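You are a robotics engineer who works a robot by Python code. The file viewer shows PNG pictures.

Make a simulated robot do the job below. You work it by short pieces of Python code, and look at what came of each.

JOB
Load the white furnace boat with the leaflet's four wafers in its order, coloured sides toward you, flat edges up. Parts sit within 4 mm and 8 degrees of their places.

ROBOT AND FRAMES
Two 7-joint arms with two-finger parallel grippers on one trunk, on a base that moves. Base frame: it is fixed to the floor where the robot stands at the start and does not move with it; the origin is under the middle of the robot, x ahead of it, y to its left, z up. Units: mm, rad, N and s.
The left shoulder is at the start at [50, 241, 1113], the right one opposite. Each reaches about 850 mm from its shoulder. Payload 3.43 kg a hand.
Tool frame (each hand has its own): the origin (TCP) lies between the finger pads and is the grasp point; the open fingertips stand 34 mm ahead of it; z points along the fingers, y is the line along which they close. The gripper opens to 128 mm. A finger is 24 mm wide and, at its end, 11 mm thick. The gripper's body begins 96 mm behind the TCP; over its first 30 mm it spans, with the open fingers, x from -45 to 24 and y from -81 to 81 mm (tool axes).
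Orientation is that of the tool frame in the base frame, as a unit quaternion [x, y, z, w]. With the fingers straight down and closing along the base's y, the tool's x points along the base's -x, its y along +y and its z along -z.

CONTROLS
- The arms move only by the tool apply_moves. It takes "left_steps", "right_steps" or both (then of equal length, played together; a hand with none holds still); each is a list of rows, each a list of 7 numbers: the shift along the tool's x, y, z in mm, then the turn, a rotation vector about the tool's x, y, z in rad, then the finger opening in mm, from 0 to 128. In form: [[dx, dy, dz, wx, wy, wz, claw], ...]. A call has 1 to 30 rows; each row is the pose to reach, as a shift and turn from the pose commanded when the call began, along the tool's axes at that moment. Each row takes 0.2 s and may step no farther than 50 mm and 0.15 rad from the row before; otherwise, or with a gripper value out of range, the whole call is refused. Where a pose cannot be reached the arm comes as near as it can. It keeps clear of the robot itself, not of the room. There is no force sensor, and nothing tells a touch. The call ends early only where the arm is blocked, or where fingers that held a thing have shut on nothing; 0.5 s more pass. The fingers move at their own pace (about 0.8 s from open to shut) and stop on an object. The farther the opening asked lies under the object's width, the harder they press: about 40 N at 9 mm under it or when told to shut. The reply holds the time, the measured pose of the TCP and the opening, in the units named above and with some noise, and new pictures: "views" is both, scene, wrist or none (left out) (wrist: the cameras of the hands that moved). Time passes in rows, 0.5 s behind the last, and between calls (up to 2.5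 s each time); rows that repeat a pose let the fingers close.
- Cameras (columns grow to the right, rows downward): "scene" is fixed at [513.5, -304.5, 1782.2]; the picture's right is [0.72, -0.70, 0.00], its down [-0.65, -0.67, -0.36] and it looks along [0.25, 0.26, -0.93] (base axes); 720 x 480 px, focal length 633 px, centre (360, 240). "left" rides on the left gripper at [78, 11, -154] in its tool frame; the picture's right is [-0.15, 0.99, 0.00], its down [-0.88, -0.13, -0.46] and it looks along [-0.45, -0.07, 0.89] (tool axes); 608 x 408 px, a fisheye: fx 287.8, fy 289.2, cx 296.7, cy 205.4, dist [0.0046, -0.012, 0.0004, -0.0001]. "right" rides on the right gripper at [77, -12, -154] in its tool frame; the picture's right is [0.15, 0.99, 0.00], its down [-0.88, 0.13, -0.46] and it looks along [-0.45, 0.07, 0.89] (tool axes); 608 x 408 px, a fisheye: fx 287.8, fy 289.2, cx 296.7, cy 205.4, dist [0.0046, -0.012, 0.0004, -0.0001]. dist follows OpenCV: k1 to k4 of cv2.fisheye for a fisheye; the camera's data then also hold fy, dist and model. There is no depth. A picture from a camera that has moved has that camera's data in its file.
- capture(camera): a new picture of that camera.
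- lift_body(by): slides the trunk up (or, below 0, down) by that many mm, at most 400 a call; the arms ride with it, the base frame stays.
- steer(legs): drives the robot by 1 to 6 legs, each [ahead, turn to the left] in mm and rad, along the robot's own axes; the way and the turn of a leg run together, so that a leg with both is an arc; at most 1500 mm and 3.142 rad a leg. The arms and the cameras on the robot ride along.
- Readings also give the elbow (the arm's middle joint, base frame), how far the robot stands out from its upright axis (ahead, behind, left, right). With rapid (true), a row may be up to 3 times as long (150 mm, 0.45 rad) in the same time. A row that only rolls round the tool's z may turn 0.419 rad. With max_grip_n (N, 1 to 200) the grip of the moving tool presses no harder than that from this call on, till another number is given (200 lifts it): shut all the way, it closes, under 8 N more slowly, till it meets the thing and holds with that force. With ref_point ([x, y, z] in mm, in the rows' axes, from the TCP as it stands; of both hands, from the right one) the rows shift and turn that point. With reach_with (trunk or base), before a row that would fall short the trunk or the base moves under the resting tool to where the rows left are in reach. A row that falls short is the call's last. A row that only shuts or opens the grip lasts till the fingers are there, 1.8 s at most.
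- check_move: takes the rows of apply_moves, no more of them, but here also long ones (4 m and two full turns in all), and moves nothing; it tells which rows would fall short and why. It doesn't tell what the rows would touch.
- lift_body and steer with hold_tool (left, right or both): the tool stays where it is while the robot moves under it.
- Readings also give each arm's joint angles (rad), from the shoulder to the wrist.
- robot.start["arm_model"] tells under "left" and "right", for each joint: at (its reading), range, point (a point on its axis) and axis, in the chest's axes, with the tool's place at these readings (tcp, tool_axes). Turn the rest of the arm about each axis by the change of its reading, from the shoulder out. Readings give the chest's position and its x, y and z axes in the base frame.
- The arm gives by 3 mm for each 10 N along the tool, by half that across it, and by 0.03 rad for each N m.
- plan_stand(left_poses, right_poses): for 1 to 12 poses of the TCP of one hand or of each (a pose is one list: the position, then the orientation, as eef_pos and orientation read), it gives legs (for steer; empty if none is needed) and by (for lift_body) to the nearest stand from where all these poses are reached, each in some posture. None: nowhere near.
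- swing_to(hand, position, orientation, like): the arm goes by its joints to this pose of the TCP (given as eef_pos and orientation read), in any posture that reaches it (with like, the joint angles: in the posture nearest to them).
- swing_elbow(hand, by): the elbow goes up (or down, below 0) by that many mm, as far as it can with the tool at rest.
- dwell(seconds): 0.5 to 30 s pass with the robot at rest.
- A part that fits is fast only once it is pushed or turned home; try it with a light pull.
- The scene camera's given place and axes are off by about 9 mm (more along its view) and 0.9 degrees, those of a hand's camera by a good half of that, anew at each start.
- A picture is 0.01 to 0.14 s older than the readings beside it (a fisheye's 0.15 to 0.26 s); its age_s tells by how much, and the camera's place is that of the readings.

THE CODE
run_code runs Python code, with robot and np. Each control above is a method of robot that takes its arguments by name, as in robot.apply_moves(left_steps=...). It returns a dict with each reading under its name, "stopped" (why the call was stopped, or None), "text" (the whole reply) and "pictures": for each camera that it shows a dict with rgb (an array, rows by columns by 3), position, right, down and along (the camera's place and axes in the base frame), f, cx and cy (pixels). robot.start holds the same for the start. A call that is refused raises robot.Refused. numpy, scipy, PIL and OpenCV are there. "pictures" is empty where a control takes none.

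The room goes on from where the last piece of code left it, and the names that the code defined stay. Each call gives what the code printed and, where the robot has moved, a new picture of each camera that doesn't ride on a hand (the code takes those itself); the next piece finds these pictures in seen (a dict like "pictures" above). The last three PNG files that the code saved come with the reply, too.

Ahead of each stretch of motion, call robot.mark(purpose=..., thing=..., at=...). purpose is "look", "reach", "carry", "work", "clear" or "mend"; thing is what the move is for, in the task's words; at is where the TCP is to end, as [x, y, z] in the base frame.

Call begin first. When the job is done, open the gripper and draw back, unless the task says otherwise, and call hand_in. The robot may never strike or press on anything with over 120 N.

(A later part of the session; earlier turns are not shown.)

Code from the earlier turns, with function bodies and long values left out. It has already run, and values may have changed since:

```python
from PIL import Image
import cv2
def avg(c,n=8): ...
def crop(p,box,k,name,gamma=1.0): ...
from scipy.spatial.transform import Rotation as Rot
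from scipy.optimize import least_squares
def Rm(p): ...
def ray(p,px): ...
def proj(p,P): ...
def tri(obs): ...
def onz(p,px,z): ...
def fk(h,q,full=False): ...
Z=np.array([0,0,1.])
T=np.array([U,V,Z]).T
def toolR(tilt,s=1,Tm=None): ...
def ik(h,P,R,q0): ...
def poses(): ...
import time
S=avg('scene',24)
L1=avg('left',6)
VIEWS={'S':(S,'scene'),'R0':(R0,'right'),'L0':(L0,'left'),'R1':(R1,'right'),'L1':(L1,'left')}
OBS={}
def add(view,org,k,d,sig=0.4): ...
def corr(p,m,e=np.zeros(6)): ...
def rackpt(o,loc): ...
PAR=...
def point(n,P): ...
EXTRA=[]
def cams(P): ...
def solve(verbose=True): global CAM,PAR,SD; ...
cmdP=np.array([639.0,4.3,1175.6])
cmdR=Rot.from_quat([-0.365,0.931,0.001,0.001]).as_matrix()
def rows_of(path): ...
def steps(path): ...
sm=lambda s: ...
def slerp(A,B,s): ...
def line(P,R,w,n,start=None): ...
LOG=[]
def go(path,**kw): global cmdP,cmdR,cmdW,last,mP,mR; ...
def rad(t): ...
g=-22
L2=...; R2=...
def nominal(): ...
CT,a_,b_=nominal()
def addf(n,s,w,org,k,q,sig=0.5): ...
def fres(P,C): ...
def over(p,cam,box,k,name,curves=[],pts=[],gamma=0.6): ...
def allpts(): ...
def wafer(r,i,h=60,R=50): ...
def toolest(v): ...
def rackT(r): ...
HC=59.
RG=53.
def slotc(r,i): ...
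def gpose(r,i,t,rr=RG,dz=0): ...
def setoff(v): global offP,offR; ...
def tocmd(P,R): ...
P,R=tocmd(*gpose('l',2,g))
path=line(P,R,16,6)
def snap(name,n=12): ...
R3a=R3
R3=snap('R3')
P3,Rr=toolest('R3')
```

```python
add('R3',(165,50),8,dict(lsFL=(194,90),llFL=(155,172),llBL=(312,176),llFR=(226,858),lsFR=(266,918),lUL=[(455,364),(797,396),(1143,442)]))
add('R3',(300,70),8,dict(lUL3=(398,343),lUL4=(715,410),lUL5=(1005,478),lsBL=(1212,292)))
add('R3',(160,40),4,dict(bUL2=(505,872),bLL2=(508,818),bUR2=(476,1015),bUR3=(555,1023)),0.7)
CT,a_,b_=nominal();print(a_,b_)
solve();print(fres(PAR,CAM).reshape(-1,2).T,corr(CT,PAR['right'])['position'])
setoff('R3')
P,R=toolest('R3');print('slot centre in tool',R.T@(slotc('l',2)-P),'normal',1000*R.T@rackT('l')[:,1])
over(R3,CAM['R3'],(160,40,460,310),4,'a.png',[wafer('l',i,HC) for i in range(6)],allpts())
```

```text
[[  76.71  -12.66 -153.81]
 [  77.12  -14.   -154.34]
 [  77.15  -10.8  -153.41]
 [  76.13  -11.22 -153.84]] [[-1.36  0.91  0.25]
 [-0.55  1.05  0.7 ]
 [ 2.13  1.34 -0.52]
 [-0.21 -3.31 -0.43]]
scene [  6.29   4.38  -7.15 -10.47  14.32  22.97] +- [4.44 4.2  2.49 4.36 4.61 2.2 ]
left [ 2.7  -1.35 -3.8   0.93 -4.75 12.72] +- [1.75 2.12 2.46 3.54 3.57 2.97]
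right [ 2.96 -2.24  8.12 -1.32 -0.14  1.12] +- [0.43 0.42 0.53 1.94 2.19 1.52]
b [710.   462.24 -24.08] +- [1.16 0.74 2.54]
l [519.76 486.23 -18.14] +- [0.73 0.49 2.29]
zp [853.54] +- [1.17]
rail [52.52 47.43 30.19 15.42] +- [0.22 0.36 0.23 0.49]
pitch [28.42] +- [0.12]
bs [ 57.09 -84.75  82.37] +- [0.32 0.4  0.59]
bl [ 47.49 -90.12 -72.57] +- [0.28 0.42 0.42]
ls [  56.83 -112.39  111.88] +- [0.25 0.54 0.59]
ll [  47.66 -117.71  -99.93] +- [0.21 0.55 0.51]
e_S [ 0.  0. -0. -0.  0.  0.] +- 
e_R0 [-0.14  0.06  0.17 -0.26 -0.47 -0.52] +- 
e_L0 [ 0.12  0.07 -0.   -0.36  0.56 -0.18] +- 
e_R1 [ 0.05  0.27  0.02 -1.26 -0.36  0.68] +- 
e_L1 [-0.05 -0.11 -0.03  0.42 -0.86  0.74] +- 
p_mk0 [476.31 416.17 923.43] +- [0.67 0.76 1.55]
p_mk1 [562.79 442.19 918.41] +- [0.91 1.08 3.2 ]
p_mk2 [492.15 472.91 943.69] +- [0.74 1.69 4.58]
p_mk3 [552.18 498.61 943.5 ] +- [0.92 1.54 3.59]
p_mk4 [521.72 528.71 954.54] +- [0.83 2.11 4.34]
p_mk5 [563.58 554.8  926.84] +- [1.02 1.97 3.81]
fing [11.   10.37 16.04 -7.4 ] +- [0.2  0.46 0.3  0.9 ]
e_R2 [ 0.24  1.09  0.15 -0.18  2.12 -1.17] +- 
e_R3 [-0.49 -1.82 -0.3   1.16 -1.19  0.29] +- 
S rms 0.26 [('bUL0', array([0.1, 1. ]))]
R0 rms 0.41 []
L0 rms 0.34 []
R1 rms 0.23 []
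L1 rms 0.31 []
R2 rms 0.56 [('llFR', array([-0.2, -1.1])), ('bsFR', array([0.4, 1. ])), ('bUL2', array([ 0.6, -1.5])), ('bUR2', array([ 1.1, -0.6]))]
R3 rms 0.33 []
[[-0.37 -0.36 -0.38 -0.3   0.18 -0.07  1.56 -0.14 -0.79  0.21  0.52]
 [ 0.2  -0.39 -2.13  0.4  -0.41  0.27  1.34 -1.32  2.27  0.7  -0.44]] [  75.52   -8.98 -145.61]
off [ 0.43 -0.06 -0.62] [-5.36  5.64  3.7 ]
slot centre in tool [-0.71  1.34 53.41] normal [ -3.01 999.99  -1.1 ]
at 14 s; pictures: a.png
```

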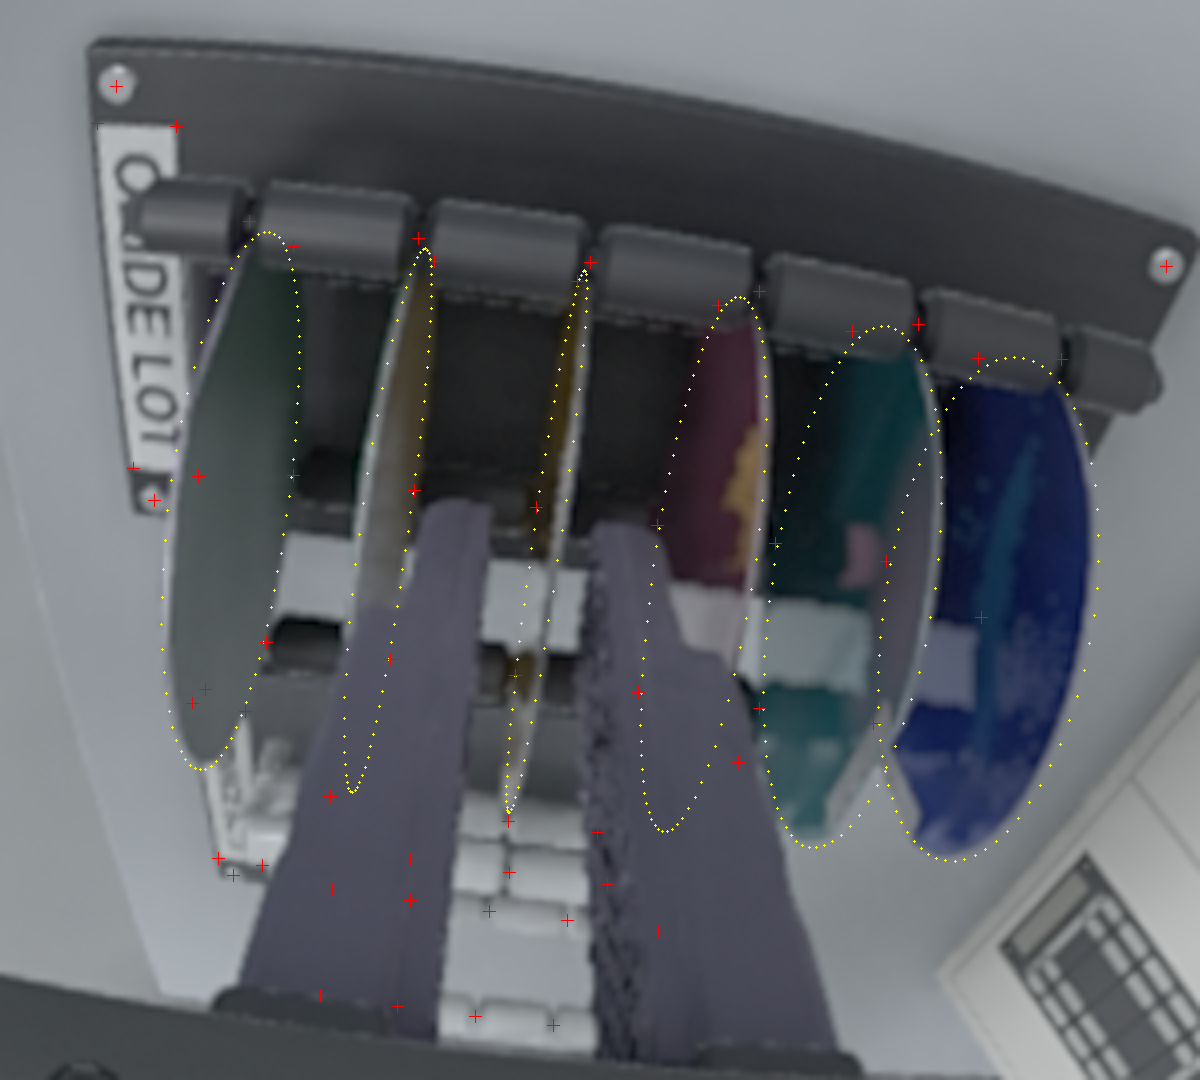

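```python
R2['cmd']=LOG[0][:2]
PAR['coff']=np.zeros(6)
def poseres(P,C):
    c=corr(CT,P['right']);res=[P['coff']/np.array([1,1,1,3,3,3])]
    for v,(p,cn) in VIEWS.items():
        if cn!='right': continue
        R=Rm(C[v])@Rm(c).T;X=C[v]['position']-R@c['position']
        sk=lambda M:np.array([M[2,1]-M[1,2],M[0,2]-M[2,0],M[1,0]-M[0,1]])*500
        res+=[(X-p['tool'][0])/0.7,sk(R@p['tool'][1].T)/2.]
        if 'cmd' in p: res+=[(X-p['cmd'][0]-P['coff'][:3])/0.7,(sk(R@p['cmd'][1].T)-P['coff'][3:])/4.]
    return np.concatenate(res)
EXTRA[:]=[fres,poseres]
def solve(verbose=True):
    global PAR,CAM,SD
    keys=list(PAR);idx=np.cumsum([0]+[len(PAR[k]) for k in keys]);x0=np.concatenate([PAR[k] for k in keys])
    un=lambda x:{k:x[idx[i]:idx[i+1]] for i,k in enumerate(keys)}
    byv={v:[(n,o) for (vv,n),o in OBS.items() if vv==v] for v in VIEWS}
    names={n for v,n in OBS}
    def f(x):
        P=un(x);C=cams(P);res=[];pt={n:point(n,P) for n in names}
        for v,l in byv.items():
            if l: res.append(((proj(C[v],np.array([pt[n] for n,o in l]))-np.array([o[0] for n,o in l]))/np.array([o[1] for n,o in l])[:,None]).ravel())
            res.append(P['e_'+v]/(np.array([1,1,1,2.,2,2]) if VIEWS[v][1]!='scene' else 0.01))
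        res+= [P['scene']/np.array([6,6,12,12,12,12]),P['left']/np.array([3,3,7,7,7,7]),P['right']/np.array([3,3,7,7,7,7]),(x-x0)/300]
        for g_ in EXTRA: res.append(g_(P,C))
        return np.concatenate(res)
    s=least_squares(f,x0,loss='soft_l1',f_scale=2,max_nfev=8)
    PAR=un(s.x);CAM=cams(PAR);SD=un(np.sqrt(np.diag(np.linalg.inv(s.jac.T@s.jac))))
    for k in keys:
        if verbose or k in('right','b','l','zp','rail','pitch'): print(k,PAR[k],'+-',SD[k] if k[:2]!='e_' else '')
    for v,l in byv.items():
        if l:
            e=np.array([proj(CAM[v],point(n,PAR))[0]-o[0] for n,o in l]);print(v,'rms',np.sqrt((e**2).mean()).round(2),[(l[i][0],e[i].round(1)) for i in range(len(l)) if abs(e[i]).max()>2.5*l[i][1][1]])
solve()
RIM=[]
def addrim(v,i,org,k,pts):
    for q in pts: RIM.append((v,i,np.array(org)+np.array(q)/k-0.5))
addrim('R3',0,(160,40),4,[(206,762)]);addrim('R3',4,(160,40),4,[(810,838)]);addrim('R3',5,(160,40),4,[(948,853)])
addrim('R2',4,(290,60),8,[(398,1130),(563,560),(545,790)]);addrim('R2',5,(290,60),8,[(608,1163),(797,620),(785,520)]);addrim('R2',0,(195,40),8,[(275,1175),(238,950),(262,705)]);addrim('R2',2,(195,40),8,[(716,1238),(822,560),(795,750)]);addrim('R2',1,(195,40),8,[(490,1208),(520,730),(555,550)])
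addrim('R3',5,(300,70),8,[(1064,850),(1050,670),(1020,570)]);addrim('R3',4,(300,70),8,[(735,520),(760,700),(748,900)]);addrim('R3',3,(300,70),8,[(405,470),(415,620),(390,880)])
addrim('R3',0,(165,50),8,[(293,1080),(310,870),(342,715)]);addrim('R3',1,(165,50),8,[(675,1000),(700,800),(750,560)]);addrim('R3',2,(165,50),8,[(1130,560),(1105,780),(1075,980)])
addrim('S',2,(245,145),7,[(118,540),(593,540),(355,455)]);addrim('S',3,(245,145),7,[(121,420),(591,420),(355,327)]);addrim('S',4,(245,145),7,[(125,295),(589,297)]);addrim('S',0,(245,145),7,[(598,790),(360,717),(360,868)]);addrim('S',1,(245,145),7,[(118,662),(355,585)])
addrim('R1',2,(210,60),7,[(115,598),(593,610),(350,667)]);addrim('R1',0,(210,60),7,[(118,327),(360,370),(365,298)]);addrim('R1',3,(210,60),7,[(583,740),(350,810)]);addrim('R1',4,(210,60),7,[(120,850),(573,862)]);addrim('R1',1,(210,60),7,[(605,478),(360,521)])
aa=np.radians(np.arange(0,360.1,0.5))
def wcirc(r,i,R,h,du,dv,lean):
    y=(i-(1.5 if r=='b' else 2.5))*PAR['pitch'][0]
    loc=np.c_[du+R*np.sin(aa),y+dv+lean/1000*(h-30+R*np.cos(aa)),PAR['zp'][0]+h+R*np.cos(aa)]
    return loc@rackT(r).T+T@np.array([PAR[r][0],PAR[r][1],0])
def cdist(c,px):
    j=np.argmin(((c[:-1]-px)**2).sum(1));t=c[j+1]-c[j];t/=np.linalg.norm(t);d=px-c[j];return t[0]*d[1]-t[1]*d[0]
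def fw(x):
    return np.r_[[cdist(proj(CAM[v],wcirc('l',i,x[0],x[1],x[2],x[3+i],x[9+i])),px)/0.4 for v,i,px in RIM],x[3:9]/0.3,x[9:]/15]
s=least_squares(fw,np.r_[50,59,0,np.zeros(12)],loss='soft_l1',diff_step=None);WF=s.x;print(WF,np.sqrt(np.diag(np.linalg.inv(s.jac.T@s.jac)))[:3]);print(s.fun[:len(RIM)])
for i in range(6):
    for v in ['S','R1','R0']:
        if (v,f'mk{i}') not in OBS: continue
        Tr=rackT('l');o=Tr.T@(CAM[v]['position']-slotc('l',i))+[0,0,HC];d=Tr.T@ray(CAM[v],OBS[(v,f'mk{i}')][0]);le=WF[9+i]/1000
        t=(WF[3+i]-0.3+le*(o[2]-30)-o[1])/(d[1]-le*d[2]);X=o+t*d-[WF[2],0,WF[1]]
        print(i,v,X,np.degrees(np.arctan2(X[0],X[2])).round(1),np.hypot(X[0],X[2]).round(1))
P,R=toolest('R3');print('slot centre in tool',R.T@(slotc('l',2)-P),'normal',1000*R.T@rackT('l')[:,1])
```

```text
scene [  4.94   4.02  -5.46 -11.09  14.6   23.23] +- [4.37 4.24 2.5  4.42 4.55 2.17]
left [ 2.41 -1.28 -3.48  0.79 -4.76 13.02] +- [1.87 2.22 2.96 3.85 4.01 3.44]
right [ 2.97 -2.14  7.94 -0.75 -0.17  1.4 ] +- [0.42 0.42 0.53 1.89 2.12 1.5 ]
b [708.56 461.55 -24.25] +- [1.14 0.67 2.53]
l [518.98 485.51 -18.87] +- [0.72 0.46 2.24]
zp [854.71] +- [1.07]
rail [52.35 47.36 30.1  15.41] +- [0.22 0.35 0.23 0.49]
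pitch [28.34] +- [0.12]
bs [ 56.92 -84.49  82.11] +- [0.32 0.4  0.6 ]
bl [ 47.35 -89.84 -72.35] +- [0.28 0.42 0.42]
ls [  56.65 -112.03  111.66] +- [0.24 0.53 0.57]
ll [  47.51 -117.33  -99.62] +- [0.2  0.55 0.5 ]
e_S [ 0.  0. -0. -0.  0.  0.] +- 
e_R0 [ 0.35  0.1   0.17 -0.67 -0.45 -0.95] +- 
e_L0 [ 0.26  0.18 -0.03 -0.42  0.53 -0.16] +- 
e_R1 [ 1.04  0.23  0.44 -0.9  -0.83  0.42] +- 
e_L1 [-0.01 -0.32 -0.04  0.48 -0.92  0.97] +- 
p_mk0 [475.55 415.73 924.37] +- [0.65 0.74 1.5 ]
p_mk1 [561.79 441.7  919.2 ] +- [0.9  1.06 3.16]
p_mk2 [491.33 472.43 944.23] +- [0.73 1.67 4.54]
p_mk3 [551.22 498.03 944.08] +- [0.91 1.52 3.56]
p_mk4 [520.84 528.12 954.96] +- [0.83 2.1  4.31]
p_mk5 [562.61 554.06 927.42] +- [1.01 1.96 3.78]
fing [11.02 10.44 16.04 -7.55] +- [0.2  0.46 0.3  0.9 ]
e_R2 [-0.61  1.15 -0.19 -0.41  2.46 -0.35] +- 
e_R3 [-1.18 -1.64 -0.76  1.28 -0.99  0.76] +- 
coff [ 0.18 -0.38 -0.26  0.51  3.07  1.28] +- [0.59 0.55 0.55 2.13 2.41 2.18]
S rms 0.26 [('bUL0', array([0.1, 1.1]))]
R0 rms 0.41 []
L0 rms 0.34 []
R1 rms 0.23 []
L1 rms 0.3 []
R2 rms 0.56 [('llFR', array([-0.2, -1.1])), ('bsFR', array([0.4, 1.1])), ('bUL2', array([ 0.6, -1.6])), ('bLR2', array([1. , 0.3])), ('bUR2', array([ 1.1, -0.6]))]
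R3 rms 0.34 []
[50.18 56.71  0.6   0.14 -0.19  0.05  0.03  0.02 -0.09 -0.82 -3.73 -5.2   3.68  3.33 -9.02] [0.17 0.19 0.14]
[-1.    1.77  0.58  0.59  1.2  -0.64 -0.4   0.54  2.12  1.28  0.34  0.46 -2.1  -0.33 -0.33  2.57  0.79  0.31 -0.44 -0.32 -0.12 -0.15 -0.44  0.4   0.61 -1.08
 -0.17 -0.23  0.28 -0.94 -0.62  0.64  0.23 -0.45 -0.07  0.93 -0.35  0.39  0.12  0.07  0.04  1.07  0.81 -0.34  0.79  0.11  1.52  0.04 -0.29 -0.58 -0.03 -0.31
 -0.25 -0.59 -0.29 -0.04  0.11 -0.06  0.18 -0.59 -0.98]
0 S [-42.4   -0.2   13.62] -72.2 44.5
0 R1 [-42.9   -0.2   16.79] -68.6 46.1
0 R0 [-42.9   -0.2   13.59] -72.4 45.0
1 S [42.94 -0.61  7.69] 79.8 43.6
1 R1 [42.85 -0.62  9.02] 78.1 43.8
2 S [-27.68  -0.57  35.44] -38.0 45.0
2 R1 [-28.14  -0.58  36.62] -37.5 46.2
3 S [31.17 -0.06 29.81] 46.3 43.1
3 R1 [31.86 -0.05 30.79] 46.0 44.3
4 S [ 0.52 -0.05 44.1 ] 0.7 44.1
4 R1 [ 0.42 -0.05 43.73] 0.6 43.7
5 S [41.63 -0.75 13.68] 71.8 43.8
5 R1 [41.89 -0.77 15.53] 69.7 44.7
slot centre in tool [-0.4   1.29 52.52] normal [ -3.36 999.99  -0.45]
at 14 s; pictures: none, as the robot has not moved
```

```python
HC=57.;FLAT={2:-38.5,0:-72.,1:79.5,3:45.7}
def slotc(r,i): return rackpt(PAR[r],[0.4 if r=='l' else 0,(i-(1.5 if r=='b' else 2.5))*PAR['pitch'][0],PAR['zp'][0]+HC])
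setoff('R3')
P=cmdP+cmdR[:,1]*1.2
robot.mark(purpose='reach',thing='yellow wafer',at=list(map(float,P)))
go([(P,cmdR,16),(P,cmdR,0)],max_grip_n=20)
R4=snap('R4')
over(R4,CAM['R4'],(160,40,460,310),4,'a.png',[wafer('l',i,HC) for i in range(6)],allpts())
crop(R4,(165,50,315,210),8,'b.png',0.55);crop(R4,(300,70,460,210),8,'c.png',0.55)
```

```text
off [ 0.27 -0.72 -0.16] [-4.89  5.81  3.54]
t 19.7 stopped None uvz [498.58 471.52 963.2 ] dP [ 0.05 -0.86  0.73] dR mrad [-5.24 -2.79  6.17] w 0.5 q [1.843, 0.394, -1.984, 1.709, -1.503, 1.602, -0.393] elbow [ 660.05  336.41 1272.9 ] chest [236.4, -172.9, 1202.5]
at 20 s; pictures: scene, a.png, b.png, c.png
```

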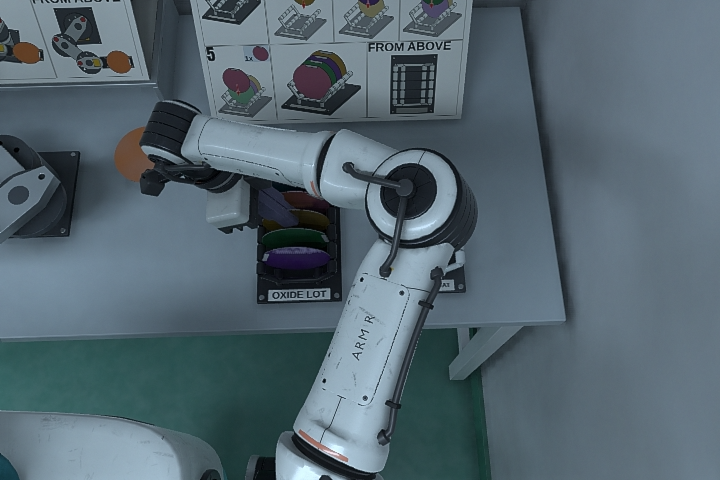

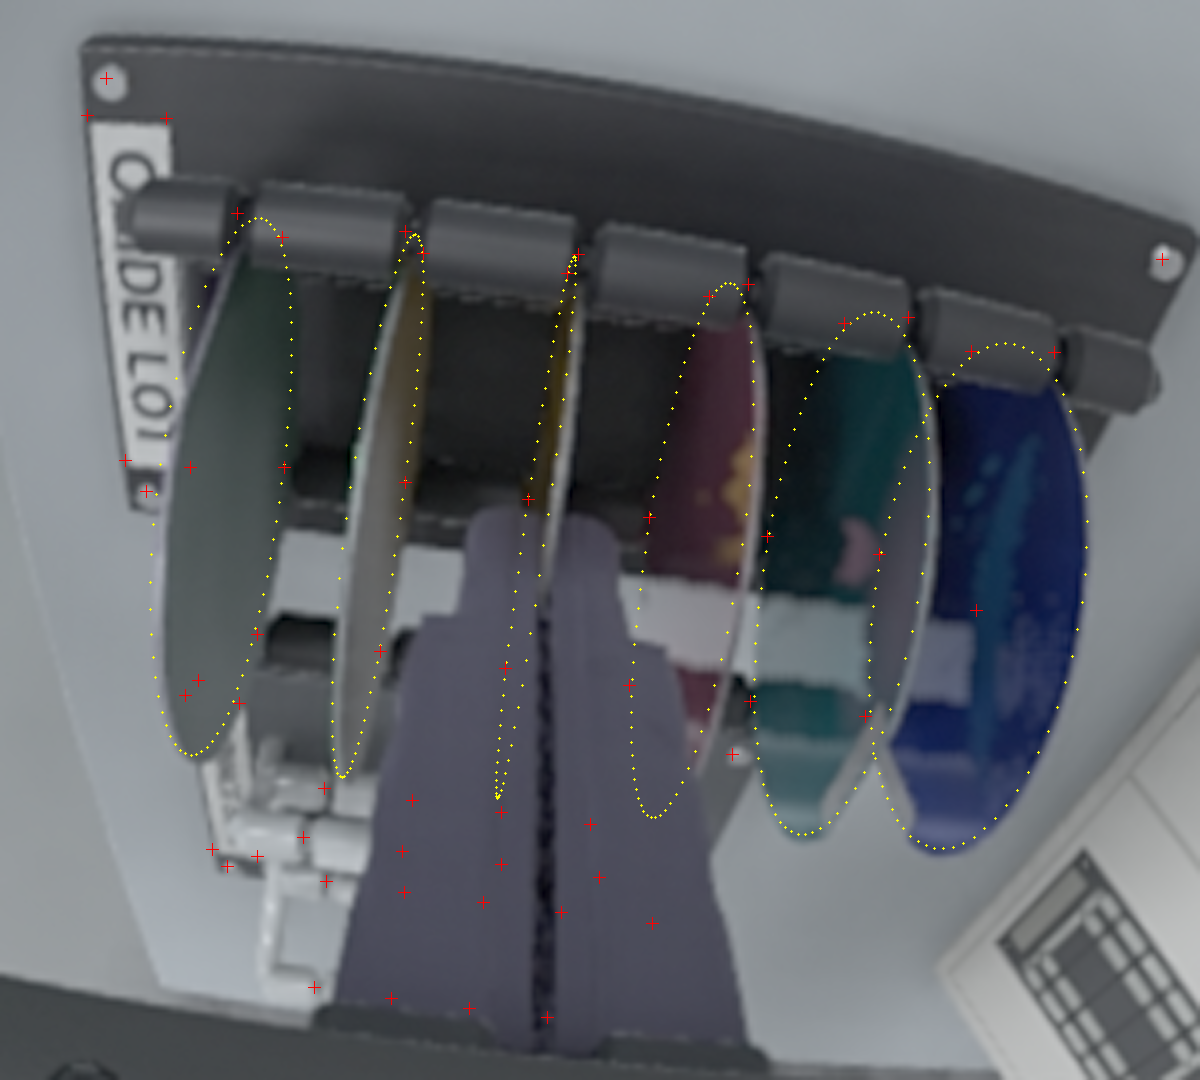

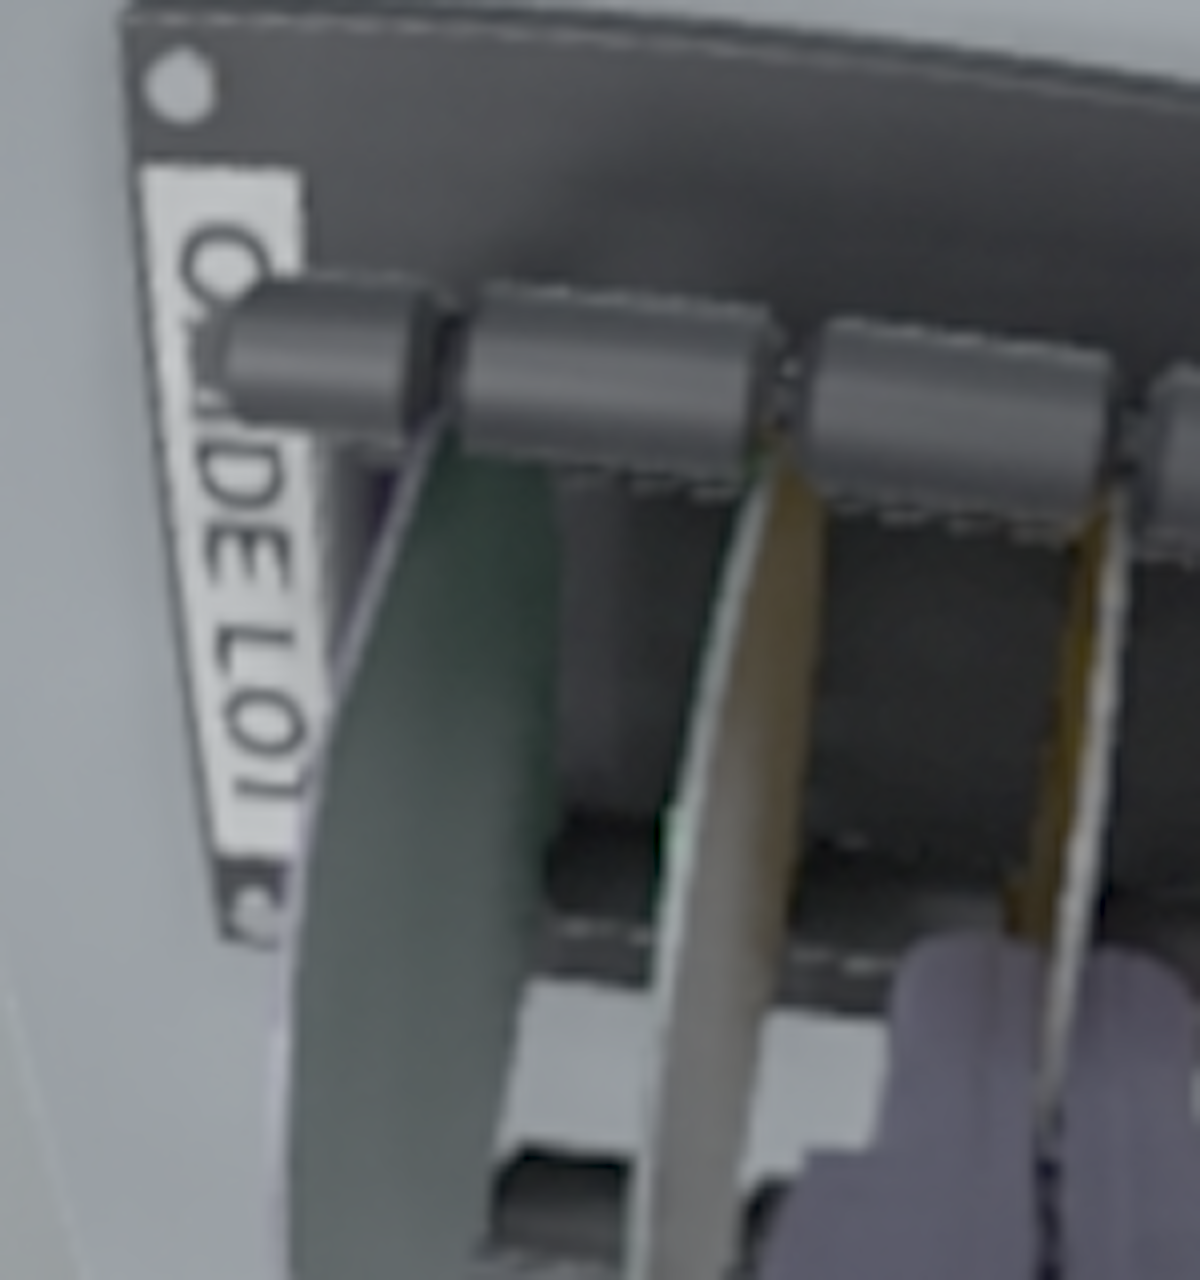

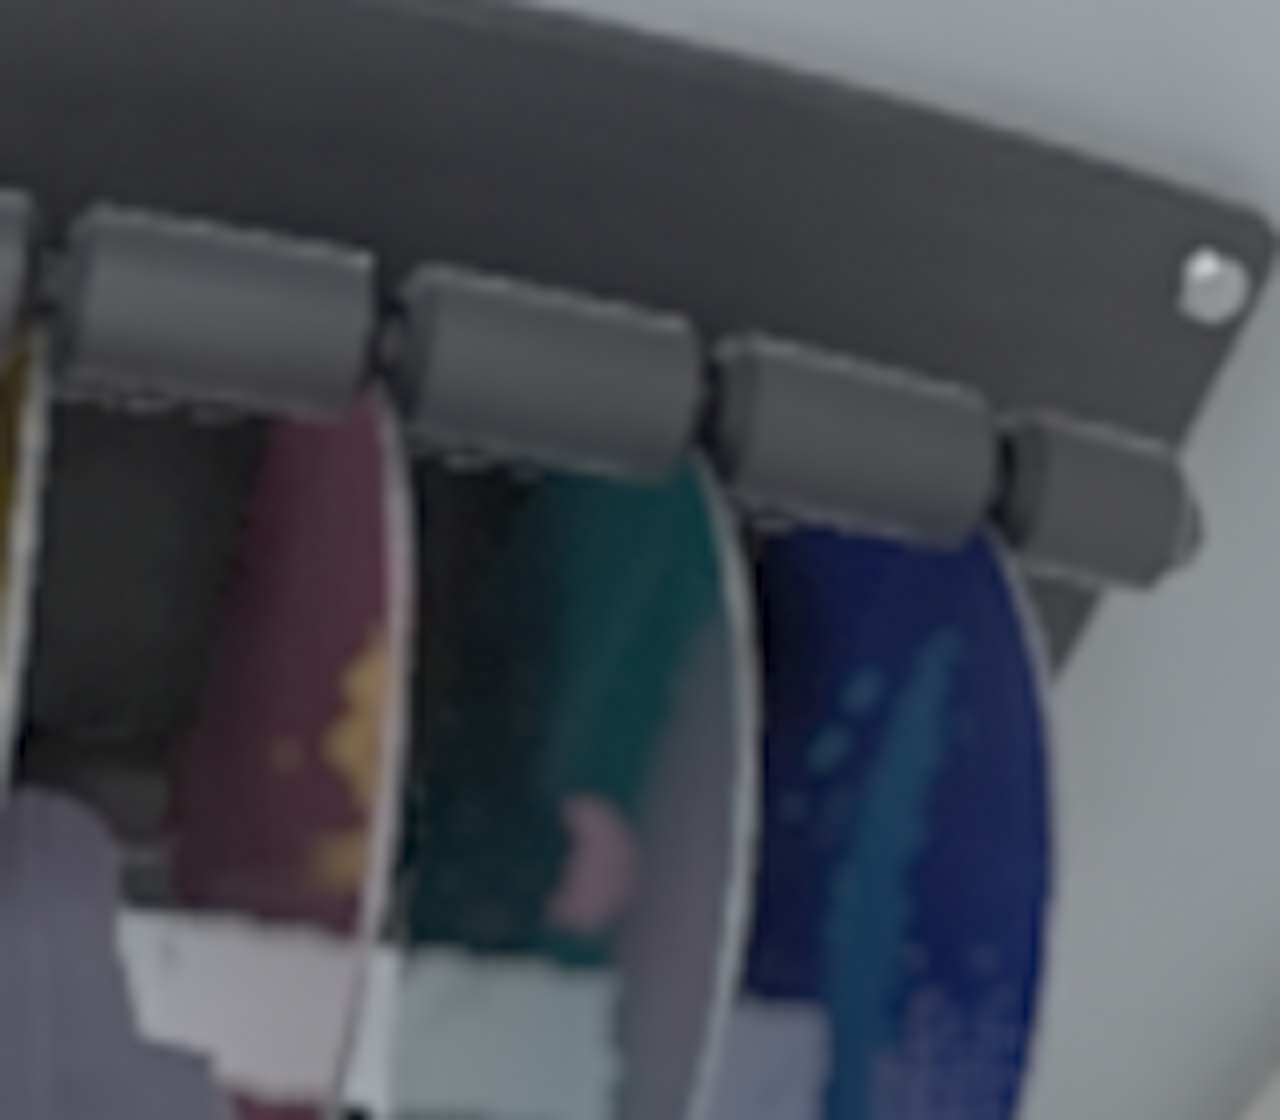

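```python
add('R4',(165,50),8,dict(lsFL=(181,87),llFL=(142,167),llBL=(300,172),llFR=(215,856),lsFR=(254,914),lUL=[(441,361),(782,394),(1130,440)]))
add('R4',(300,70),8,dict(lUL3=(387,341),lUL4=(708,408),lUL5=(1001,477),lsBL=(1212,287)))
add('R4',(160,40),4,dict(bUL0=(308,840),bsBL=(738,756)),0.6)
def fitview(v):
    l=[(n,o) for (vv,n),o in OBS.items() if vv==v];pts=np.array([point(n,PAR) for n,o in l]);px=np.array([o[0] for n,o in l]);sg=np.array([o[1] for n,o in l])[:,None]
    f=lambda e:np.r_[((proj(corr(VIEWS[v][0],PAR['right'],e),pts)-px)/sg).ravel(),e/np.array([1.2,1.2,1.2,2.5,2.5,2.5])]
    s=least_squares(f,np.zeros(6),loss='soft_l1',f_scale=2);PAR['e_'+v]=s.x;CAM[v]=corr(VIEWS[v][0],PAR['right'],s.x)
    e=proj(CAM[v],pts)-px;print(v,'e',s.x,'rms',np.sqrt((e**2).mean()).round(2),[(l[i][0],e[i].round(1)) for i in range(len(l)) if abs(e[i]).max()>1])
def intool(v,r,i):
    P,R=toolest(v);c=R.T@(slotc(r,i)-P);zz=rackT(r).T@R[:,2];t=np.degrees(np.arctan2(-zz[0],-zz[2]))
    print('slot centre in tool',c,'normal',1000*R.T@rackT(r)[:,1],'tilt',round(t,2));return c,t
fitview('R4');cw,gt=intool('R4','l',2);setoff('R4')
def meanoff(vs):
    global offP,offR
    offP=np.mean([toolest(v)[0]-VIEWS[v][0]['cmd'][0] for v in vs],0);offR=Rot.from_matrix([toolest(v)[1]@VIEWS[v][0]['cmd'][1].T for v in vs]).mean().as_matrix()
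def ppose(j,t,dz):
    R=toolR(t,1,rackT('b'));return slotc('b',j)+Z*dz-R@cw,R
def carry(j,t,n=15,dz=25,H=125):
    P1,R1_=tocmd(*ppose(j,t,dz));c0=T.T@(cmdP+cmdR@cw);c1=T.T@(P1+R1_@cw);out=[]
    for k in range(1,n+1):
        s=sm(k/n);b=np.array([(1-s)**3,3*s*(1-s)**2,3*s*s*(1-s),s**3])
        u=b@[c0[0],c0[0],c1[0],c1[0]];z=b@[c0[2],c0[2]+H,c0[2]+H,c1[2]]
        a=sm((s-0.35)/0.55);v=(c0[1]+(u-c0[0])*PAR['l'][2]/1000)*(1-a)+c1[1]*a
        R=slerp(cmdR,R1_,sm((k/n-0.12)/0.8))
        out.append((T@np.array([u,v,z])-R@cw,R,0))
    return out
meanoff(['R2','R3','R4'])
pt=gt-FLAT[2]
path=carry(3,pt);print(steps(path).max(0));print(np.array([T.T@(P+R@cw) for P,R,w in path]).T)
c=robot.check_move(right_steps=rows_of(path))['text'];print(c)
if 'every row' in c:
    robot.mark(purpose='carry',thing='yellow wafer',at=list(map(float,ppose(3,pt,0)[0])))
    go(path)
    R5=snap('R5')
    over(R5,CAM['R5'],(100,0,460,310),4,'a.png',[],allpts(),0.8)
```

```text
R4 e [-0.86 -1.06  0.11  1.22 -1.12  2.04] rms 0.33 []
slot centre in tool [ 0.17  0.27 53.72] normal [  -2.7  1000.     -1.13] tilt -22.31
off [ 0.35 -0.87 -1.  ] [-5.43 -2.17  2.65]
[35.21  0.09]
[[ 518.72  519.69  523.53  532.57  548.44  571.19  599.08  628.86  656.74  679.5   695.36  704.4   708.24  709.21  709.28]
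 [ 472.42  472.4   472.33  472.16  471.86  471.43  473.47  480.59  490.18  498.61  503.47  504.7   504.7   504.7   504.7 ]
 [ 916.72  928.18  945.08  964.55  983.36  998.48 1007.6  1009.53 1004.35  993.34  978.72  963.23  949.68  940.48  937.22]]
every row is in reach
t 23.1 stopped None uvz [726.13 505.24 987.7 ] dP [ 1.85  1.42 -1.1 ] dR mrad [-1.65 -4.67  5.54] w 0.5 q [1.782, 1.068, -1.848, 1.306, -1.176, 1.466, -1.435] elbow [ 810.15  204.88 1232.9 ] chest [236.7, -171.8, 1202.0]
at 23 s; pictures: scene, a.png
```

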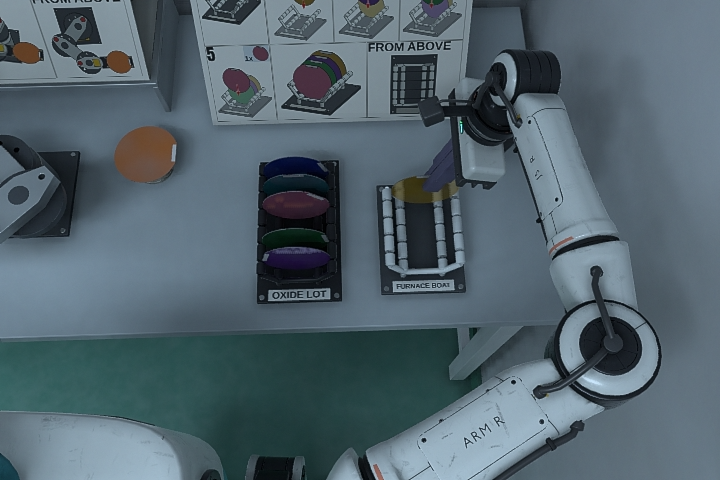

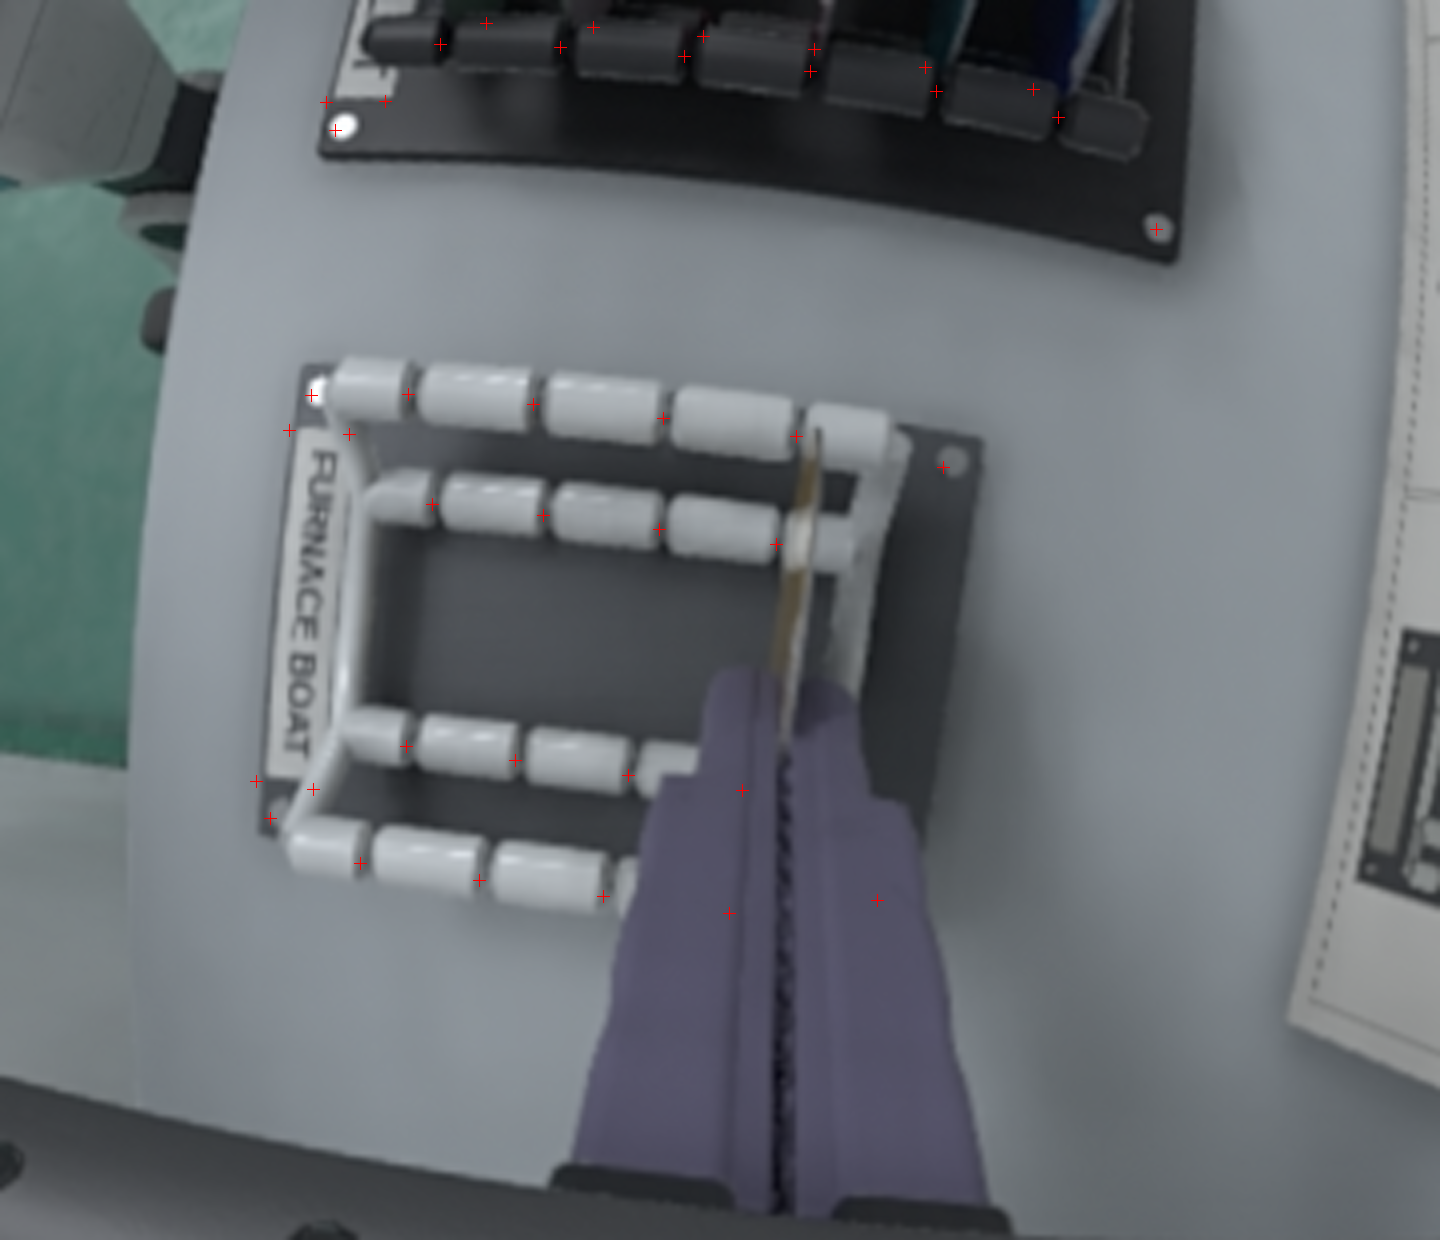

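```python
crop(R5,(160,80,355,235),7,'a.png',1.0);crop(R5,(170,0,405,70),6,'b.png',0.5)
S5=avg('scene',10)
P,R=toolest('R5')
over(S5,CAM['S'],(370,140,490,300),7,'c.png',[P+(cw+50*np.c_[np.sin(aa),0*aa,np.cos(aa)][::10])@R.T],allpts(),0.8)
```

```text
at 23 s; pictures: a.png, b.png, c.png
```

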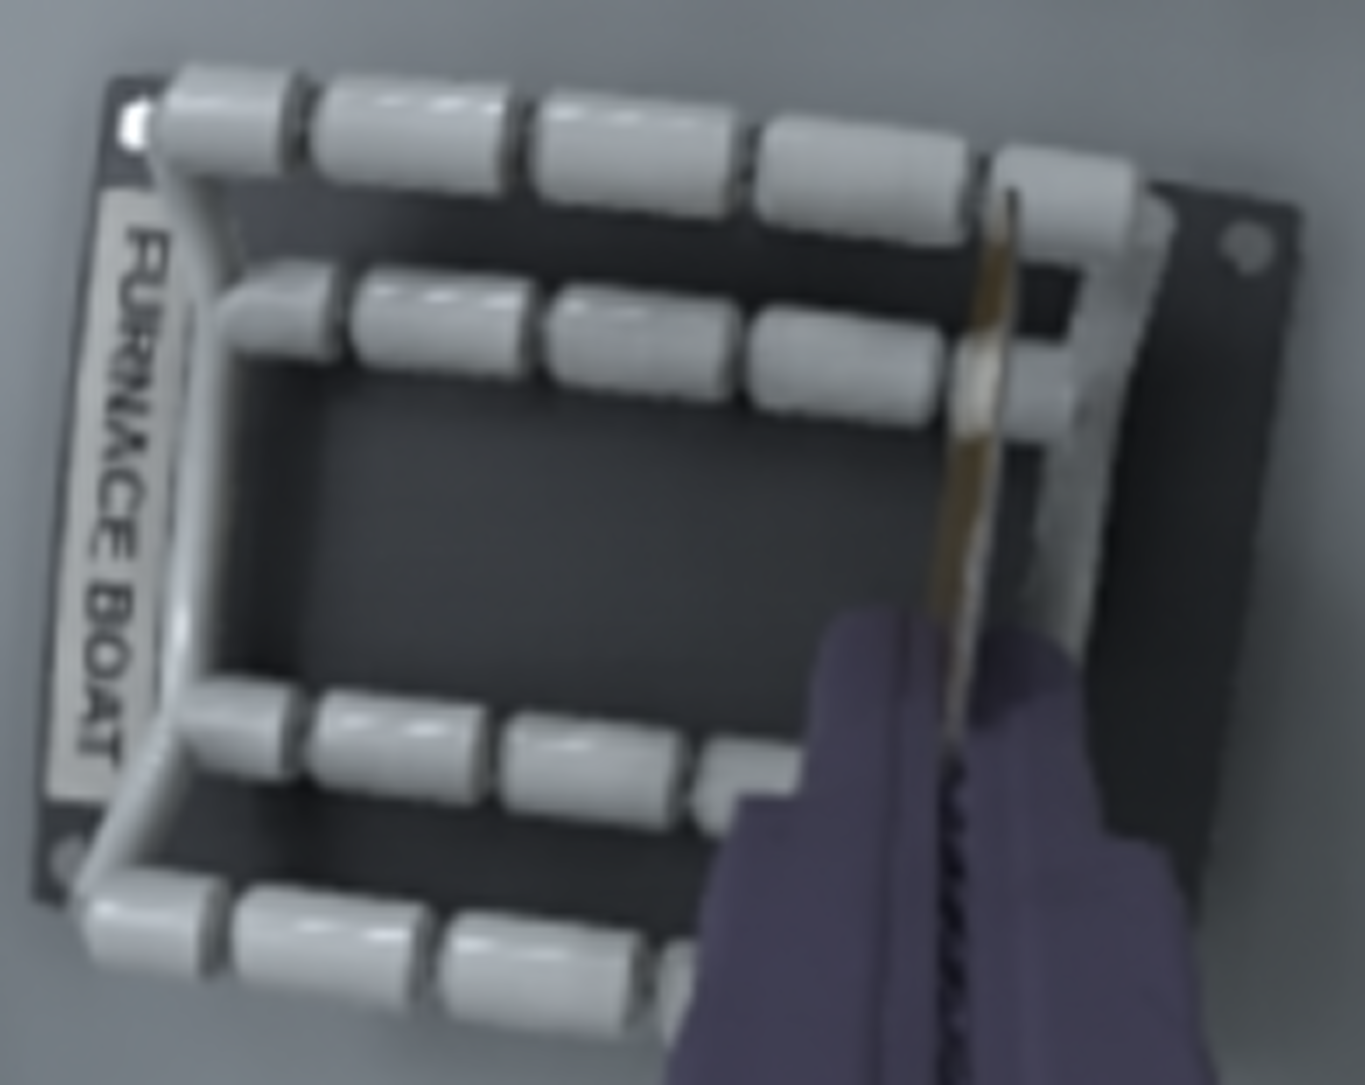

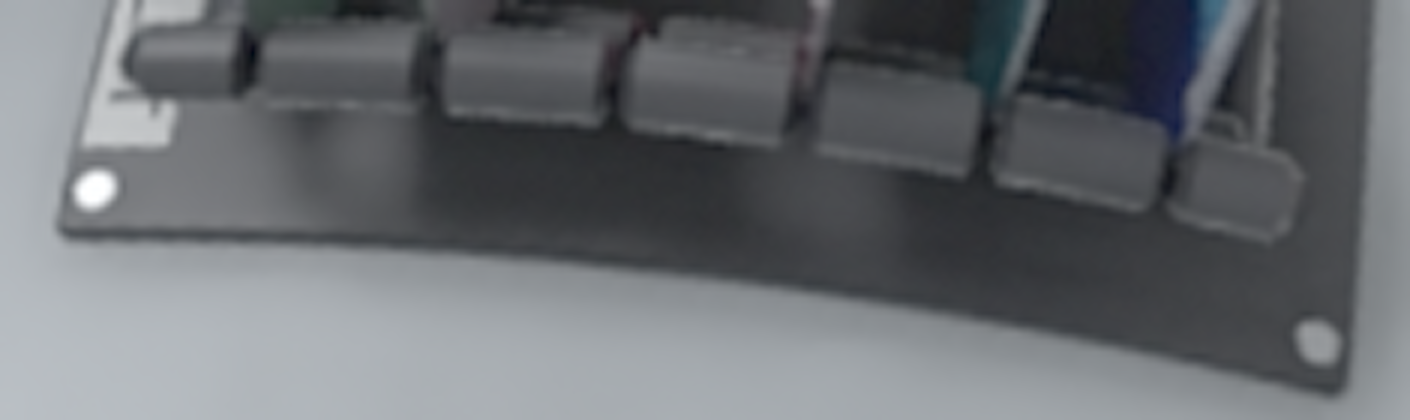

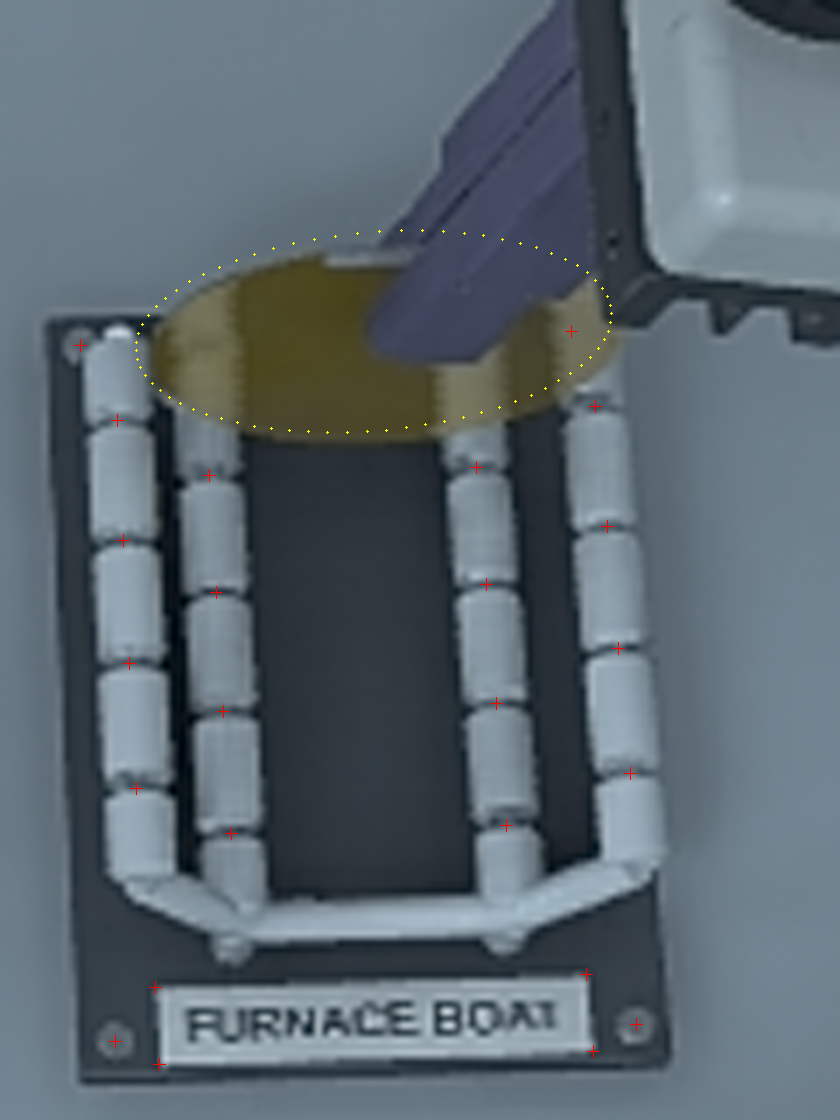

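```python
add('R5',(160,80),7,dict(bUL=[(301,126),(521,144),(746,168),(975,196)],bLL=[(342,314),(538,331),(741,352),(948,378)],bLR=[(303,736),(493,758),(686,782)],bUR=[(224,930),(430,958),(648,988)],bsBL=(1247,246),bsFL=(143,126),blFL=(102,189),blFR=(47,798)),0.35)
add('R5',(170,0),6,dict(lsFR=(95,190),lsBR=(1318,341),llFR=(82,146),llBR=(168,146),lUR=[(250,63),(429,68),(613,82),(802,103),(988,134),(1168,172)]))
CT,a_,b_=nominal()
t0=time.time();solve(False);print(time.time()-t0)
cw,gt=intool('R4','l',2);c5,t5=intool('R5','b',3)
for v in ['R2','R3','R4','R5']: setoff(v)
P,R=toolest('R5');print('wafer centre rel. to seat',rackT('b').T@(P+R@cw-slotc('b',3)))
def held(v,step=10):
    P,R=toolest(v);return P+(cw+50*np.c_[np.sin(aa),0*aa,np.cos(aa)][::step])@R.T
over(S5,CAM['S'],(370,140,490,300),7,'c.png',[held('R5')],allpts(),0.8)
over(R5,CAM['R5'],(160,80,355,235),7,'a.png',[held('R5')],allpts(),1)
for px in [(482,375),(491,478)]: print('wall foot',T.T@onz(CAM['S'],px,0),T.T@onz(CAM['S'],px,100))
print('table corner',T.T@onz(CAM['S'],(565,320),849),T.T@onz(CAM['S'],(520,7),849))
print('wall R1',[T.T@onz(CAM['R1'],q,z) for q,z in [((201,30),0),((192,30),100)]])
```

```text
right [ 2.73 -1.9   7.48 -0.29 -0.4   2.31] +- [0.32 0.33 0.53 1.34 1.54 1.29]
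b [707.76 461.35 -22.24] +- [0.53 0.41 1.77]
l [518.55 485.55 -19.74] +- [0.41 0.33 1.66]
zp [855.19] +- [0.62]
rail [51.94 47.03 30.1  15.58] +- [0.12 0.26 0.14 0.42]
pitch [28.38] +- [0.07]
S rms 0.29 [('bUL0', array([0.3, 1.3]))]
R0 rms 0.47 []
L0 rms 0.34 []
R1 rms 0.24 []
L1 rms 0.36 []
R2 rms 0.59 [('llFR', array([-0.2, -1.3])), ('bsFR', array([0.6, 1.2])), ('bUL2', array([ 0.4, -1.7])), ('bUR2', array([ 1.1, -0.9]))]
R3 rms 0.29 []
R4 rms 0.31 []
R5 rms 0.32 []
0.8281598091125488
slot centre in tool [ 0.51  0.22 53.43] normal [ -4.77 999.99   0.3 ] tilt -22.3
slot centre in tool [-4.68 -1.42 79.11] normal [   1.17 1000.      0.58] tilt 15.78
off [-255.94  -28.49   49.95] [ -17.98 -659.56   13.29]
off [-225.37  -33.37  -26.42] [ -19.27 -660.93   10.18]
off [-225.41  -32.31  -26.98] [ -19.36 -669.01   10.28]
off [1.46 1.08 0.8 ] [-3.88 -4.57  3.22]
wafer centre rel. to seat [ 1.99  1.64 26.12]
wall foot [951.64 357.74   0.  ] [931.44 344.03 100.  ]
wall foot [941.68  89.11   0.  ] [922.03  90.46 100.  ]
table corner [915.28 315.63 849.  ] [932.95 899.2  849.  ]
wall R1 [array([910.93, 181.27,   0.  ]), array([918.47, 191.28, 100.  ])]
at 23 s; pictures: c.png, a.png
```

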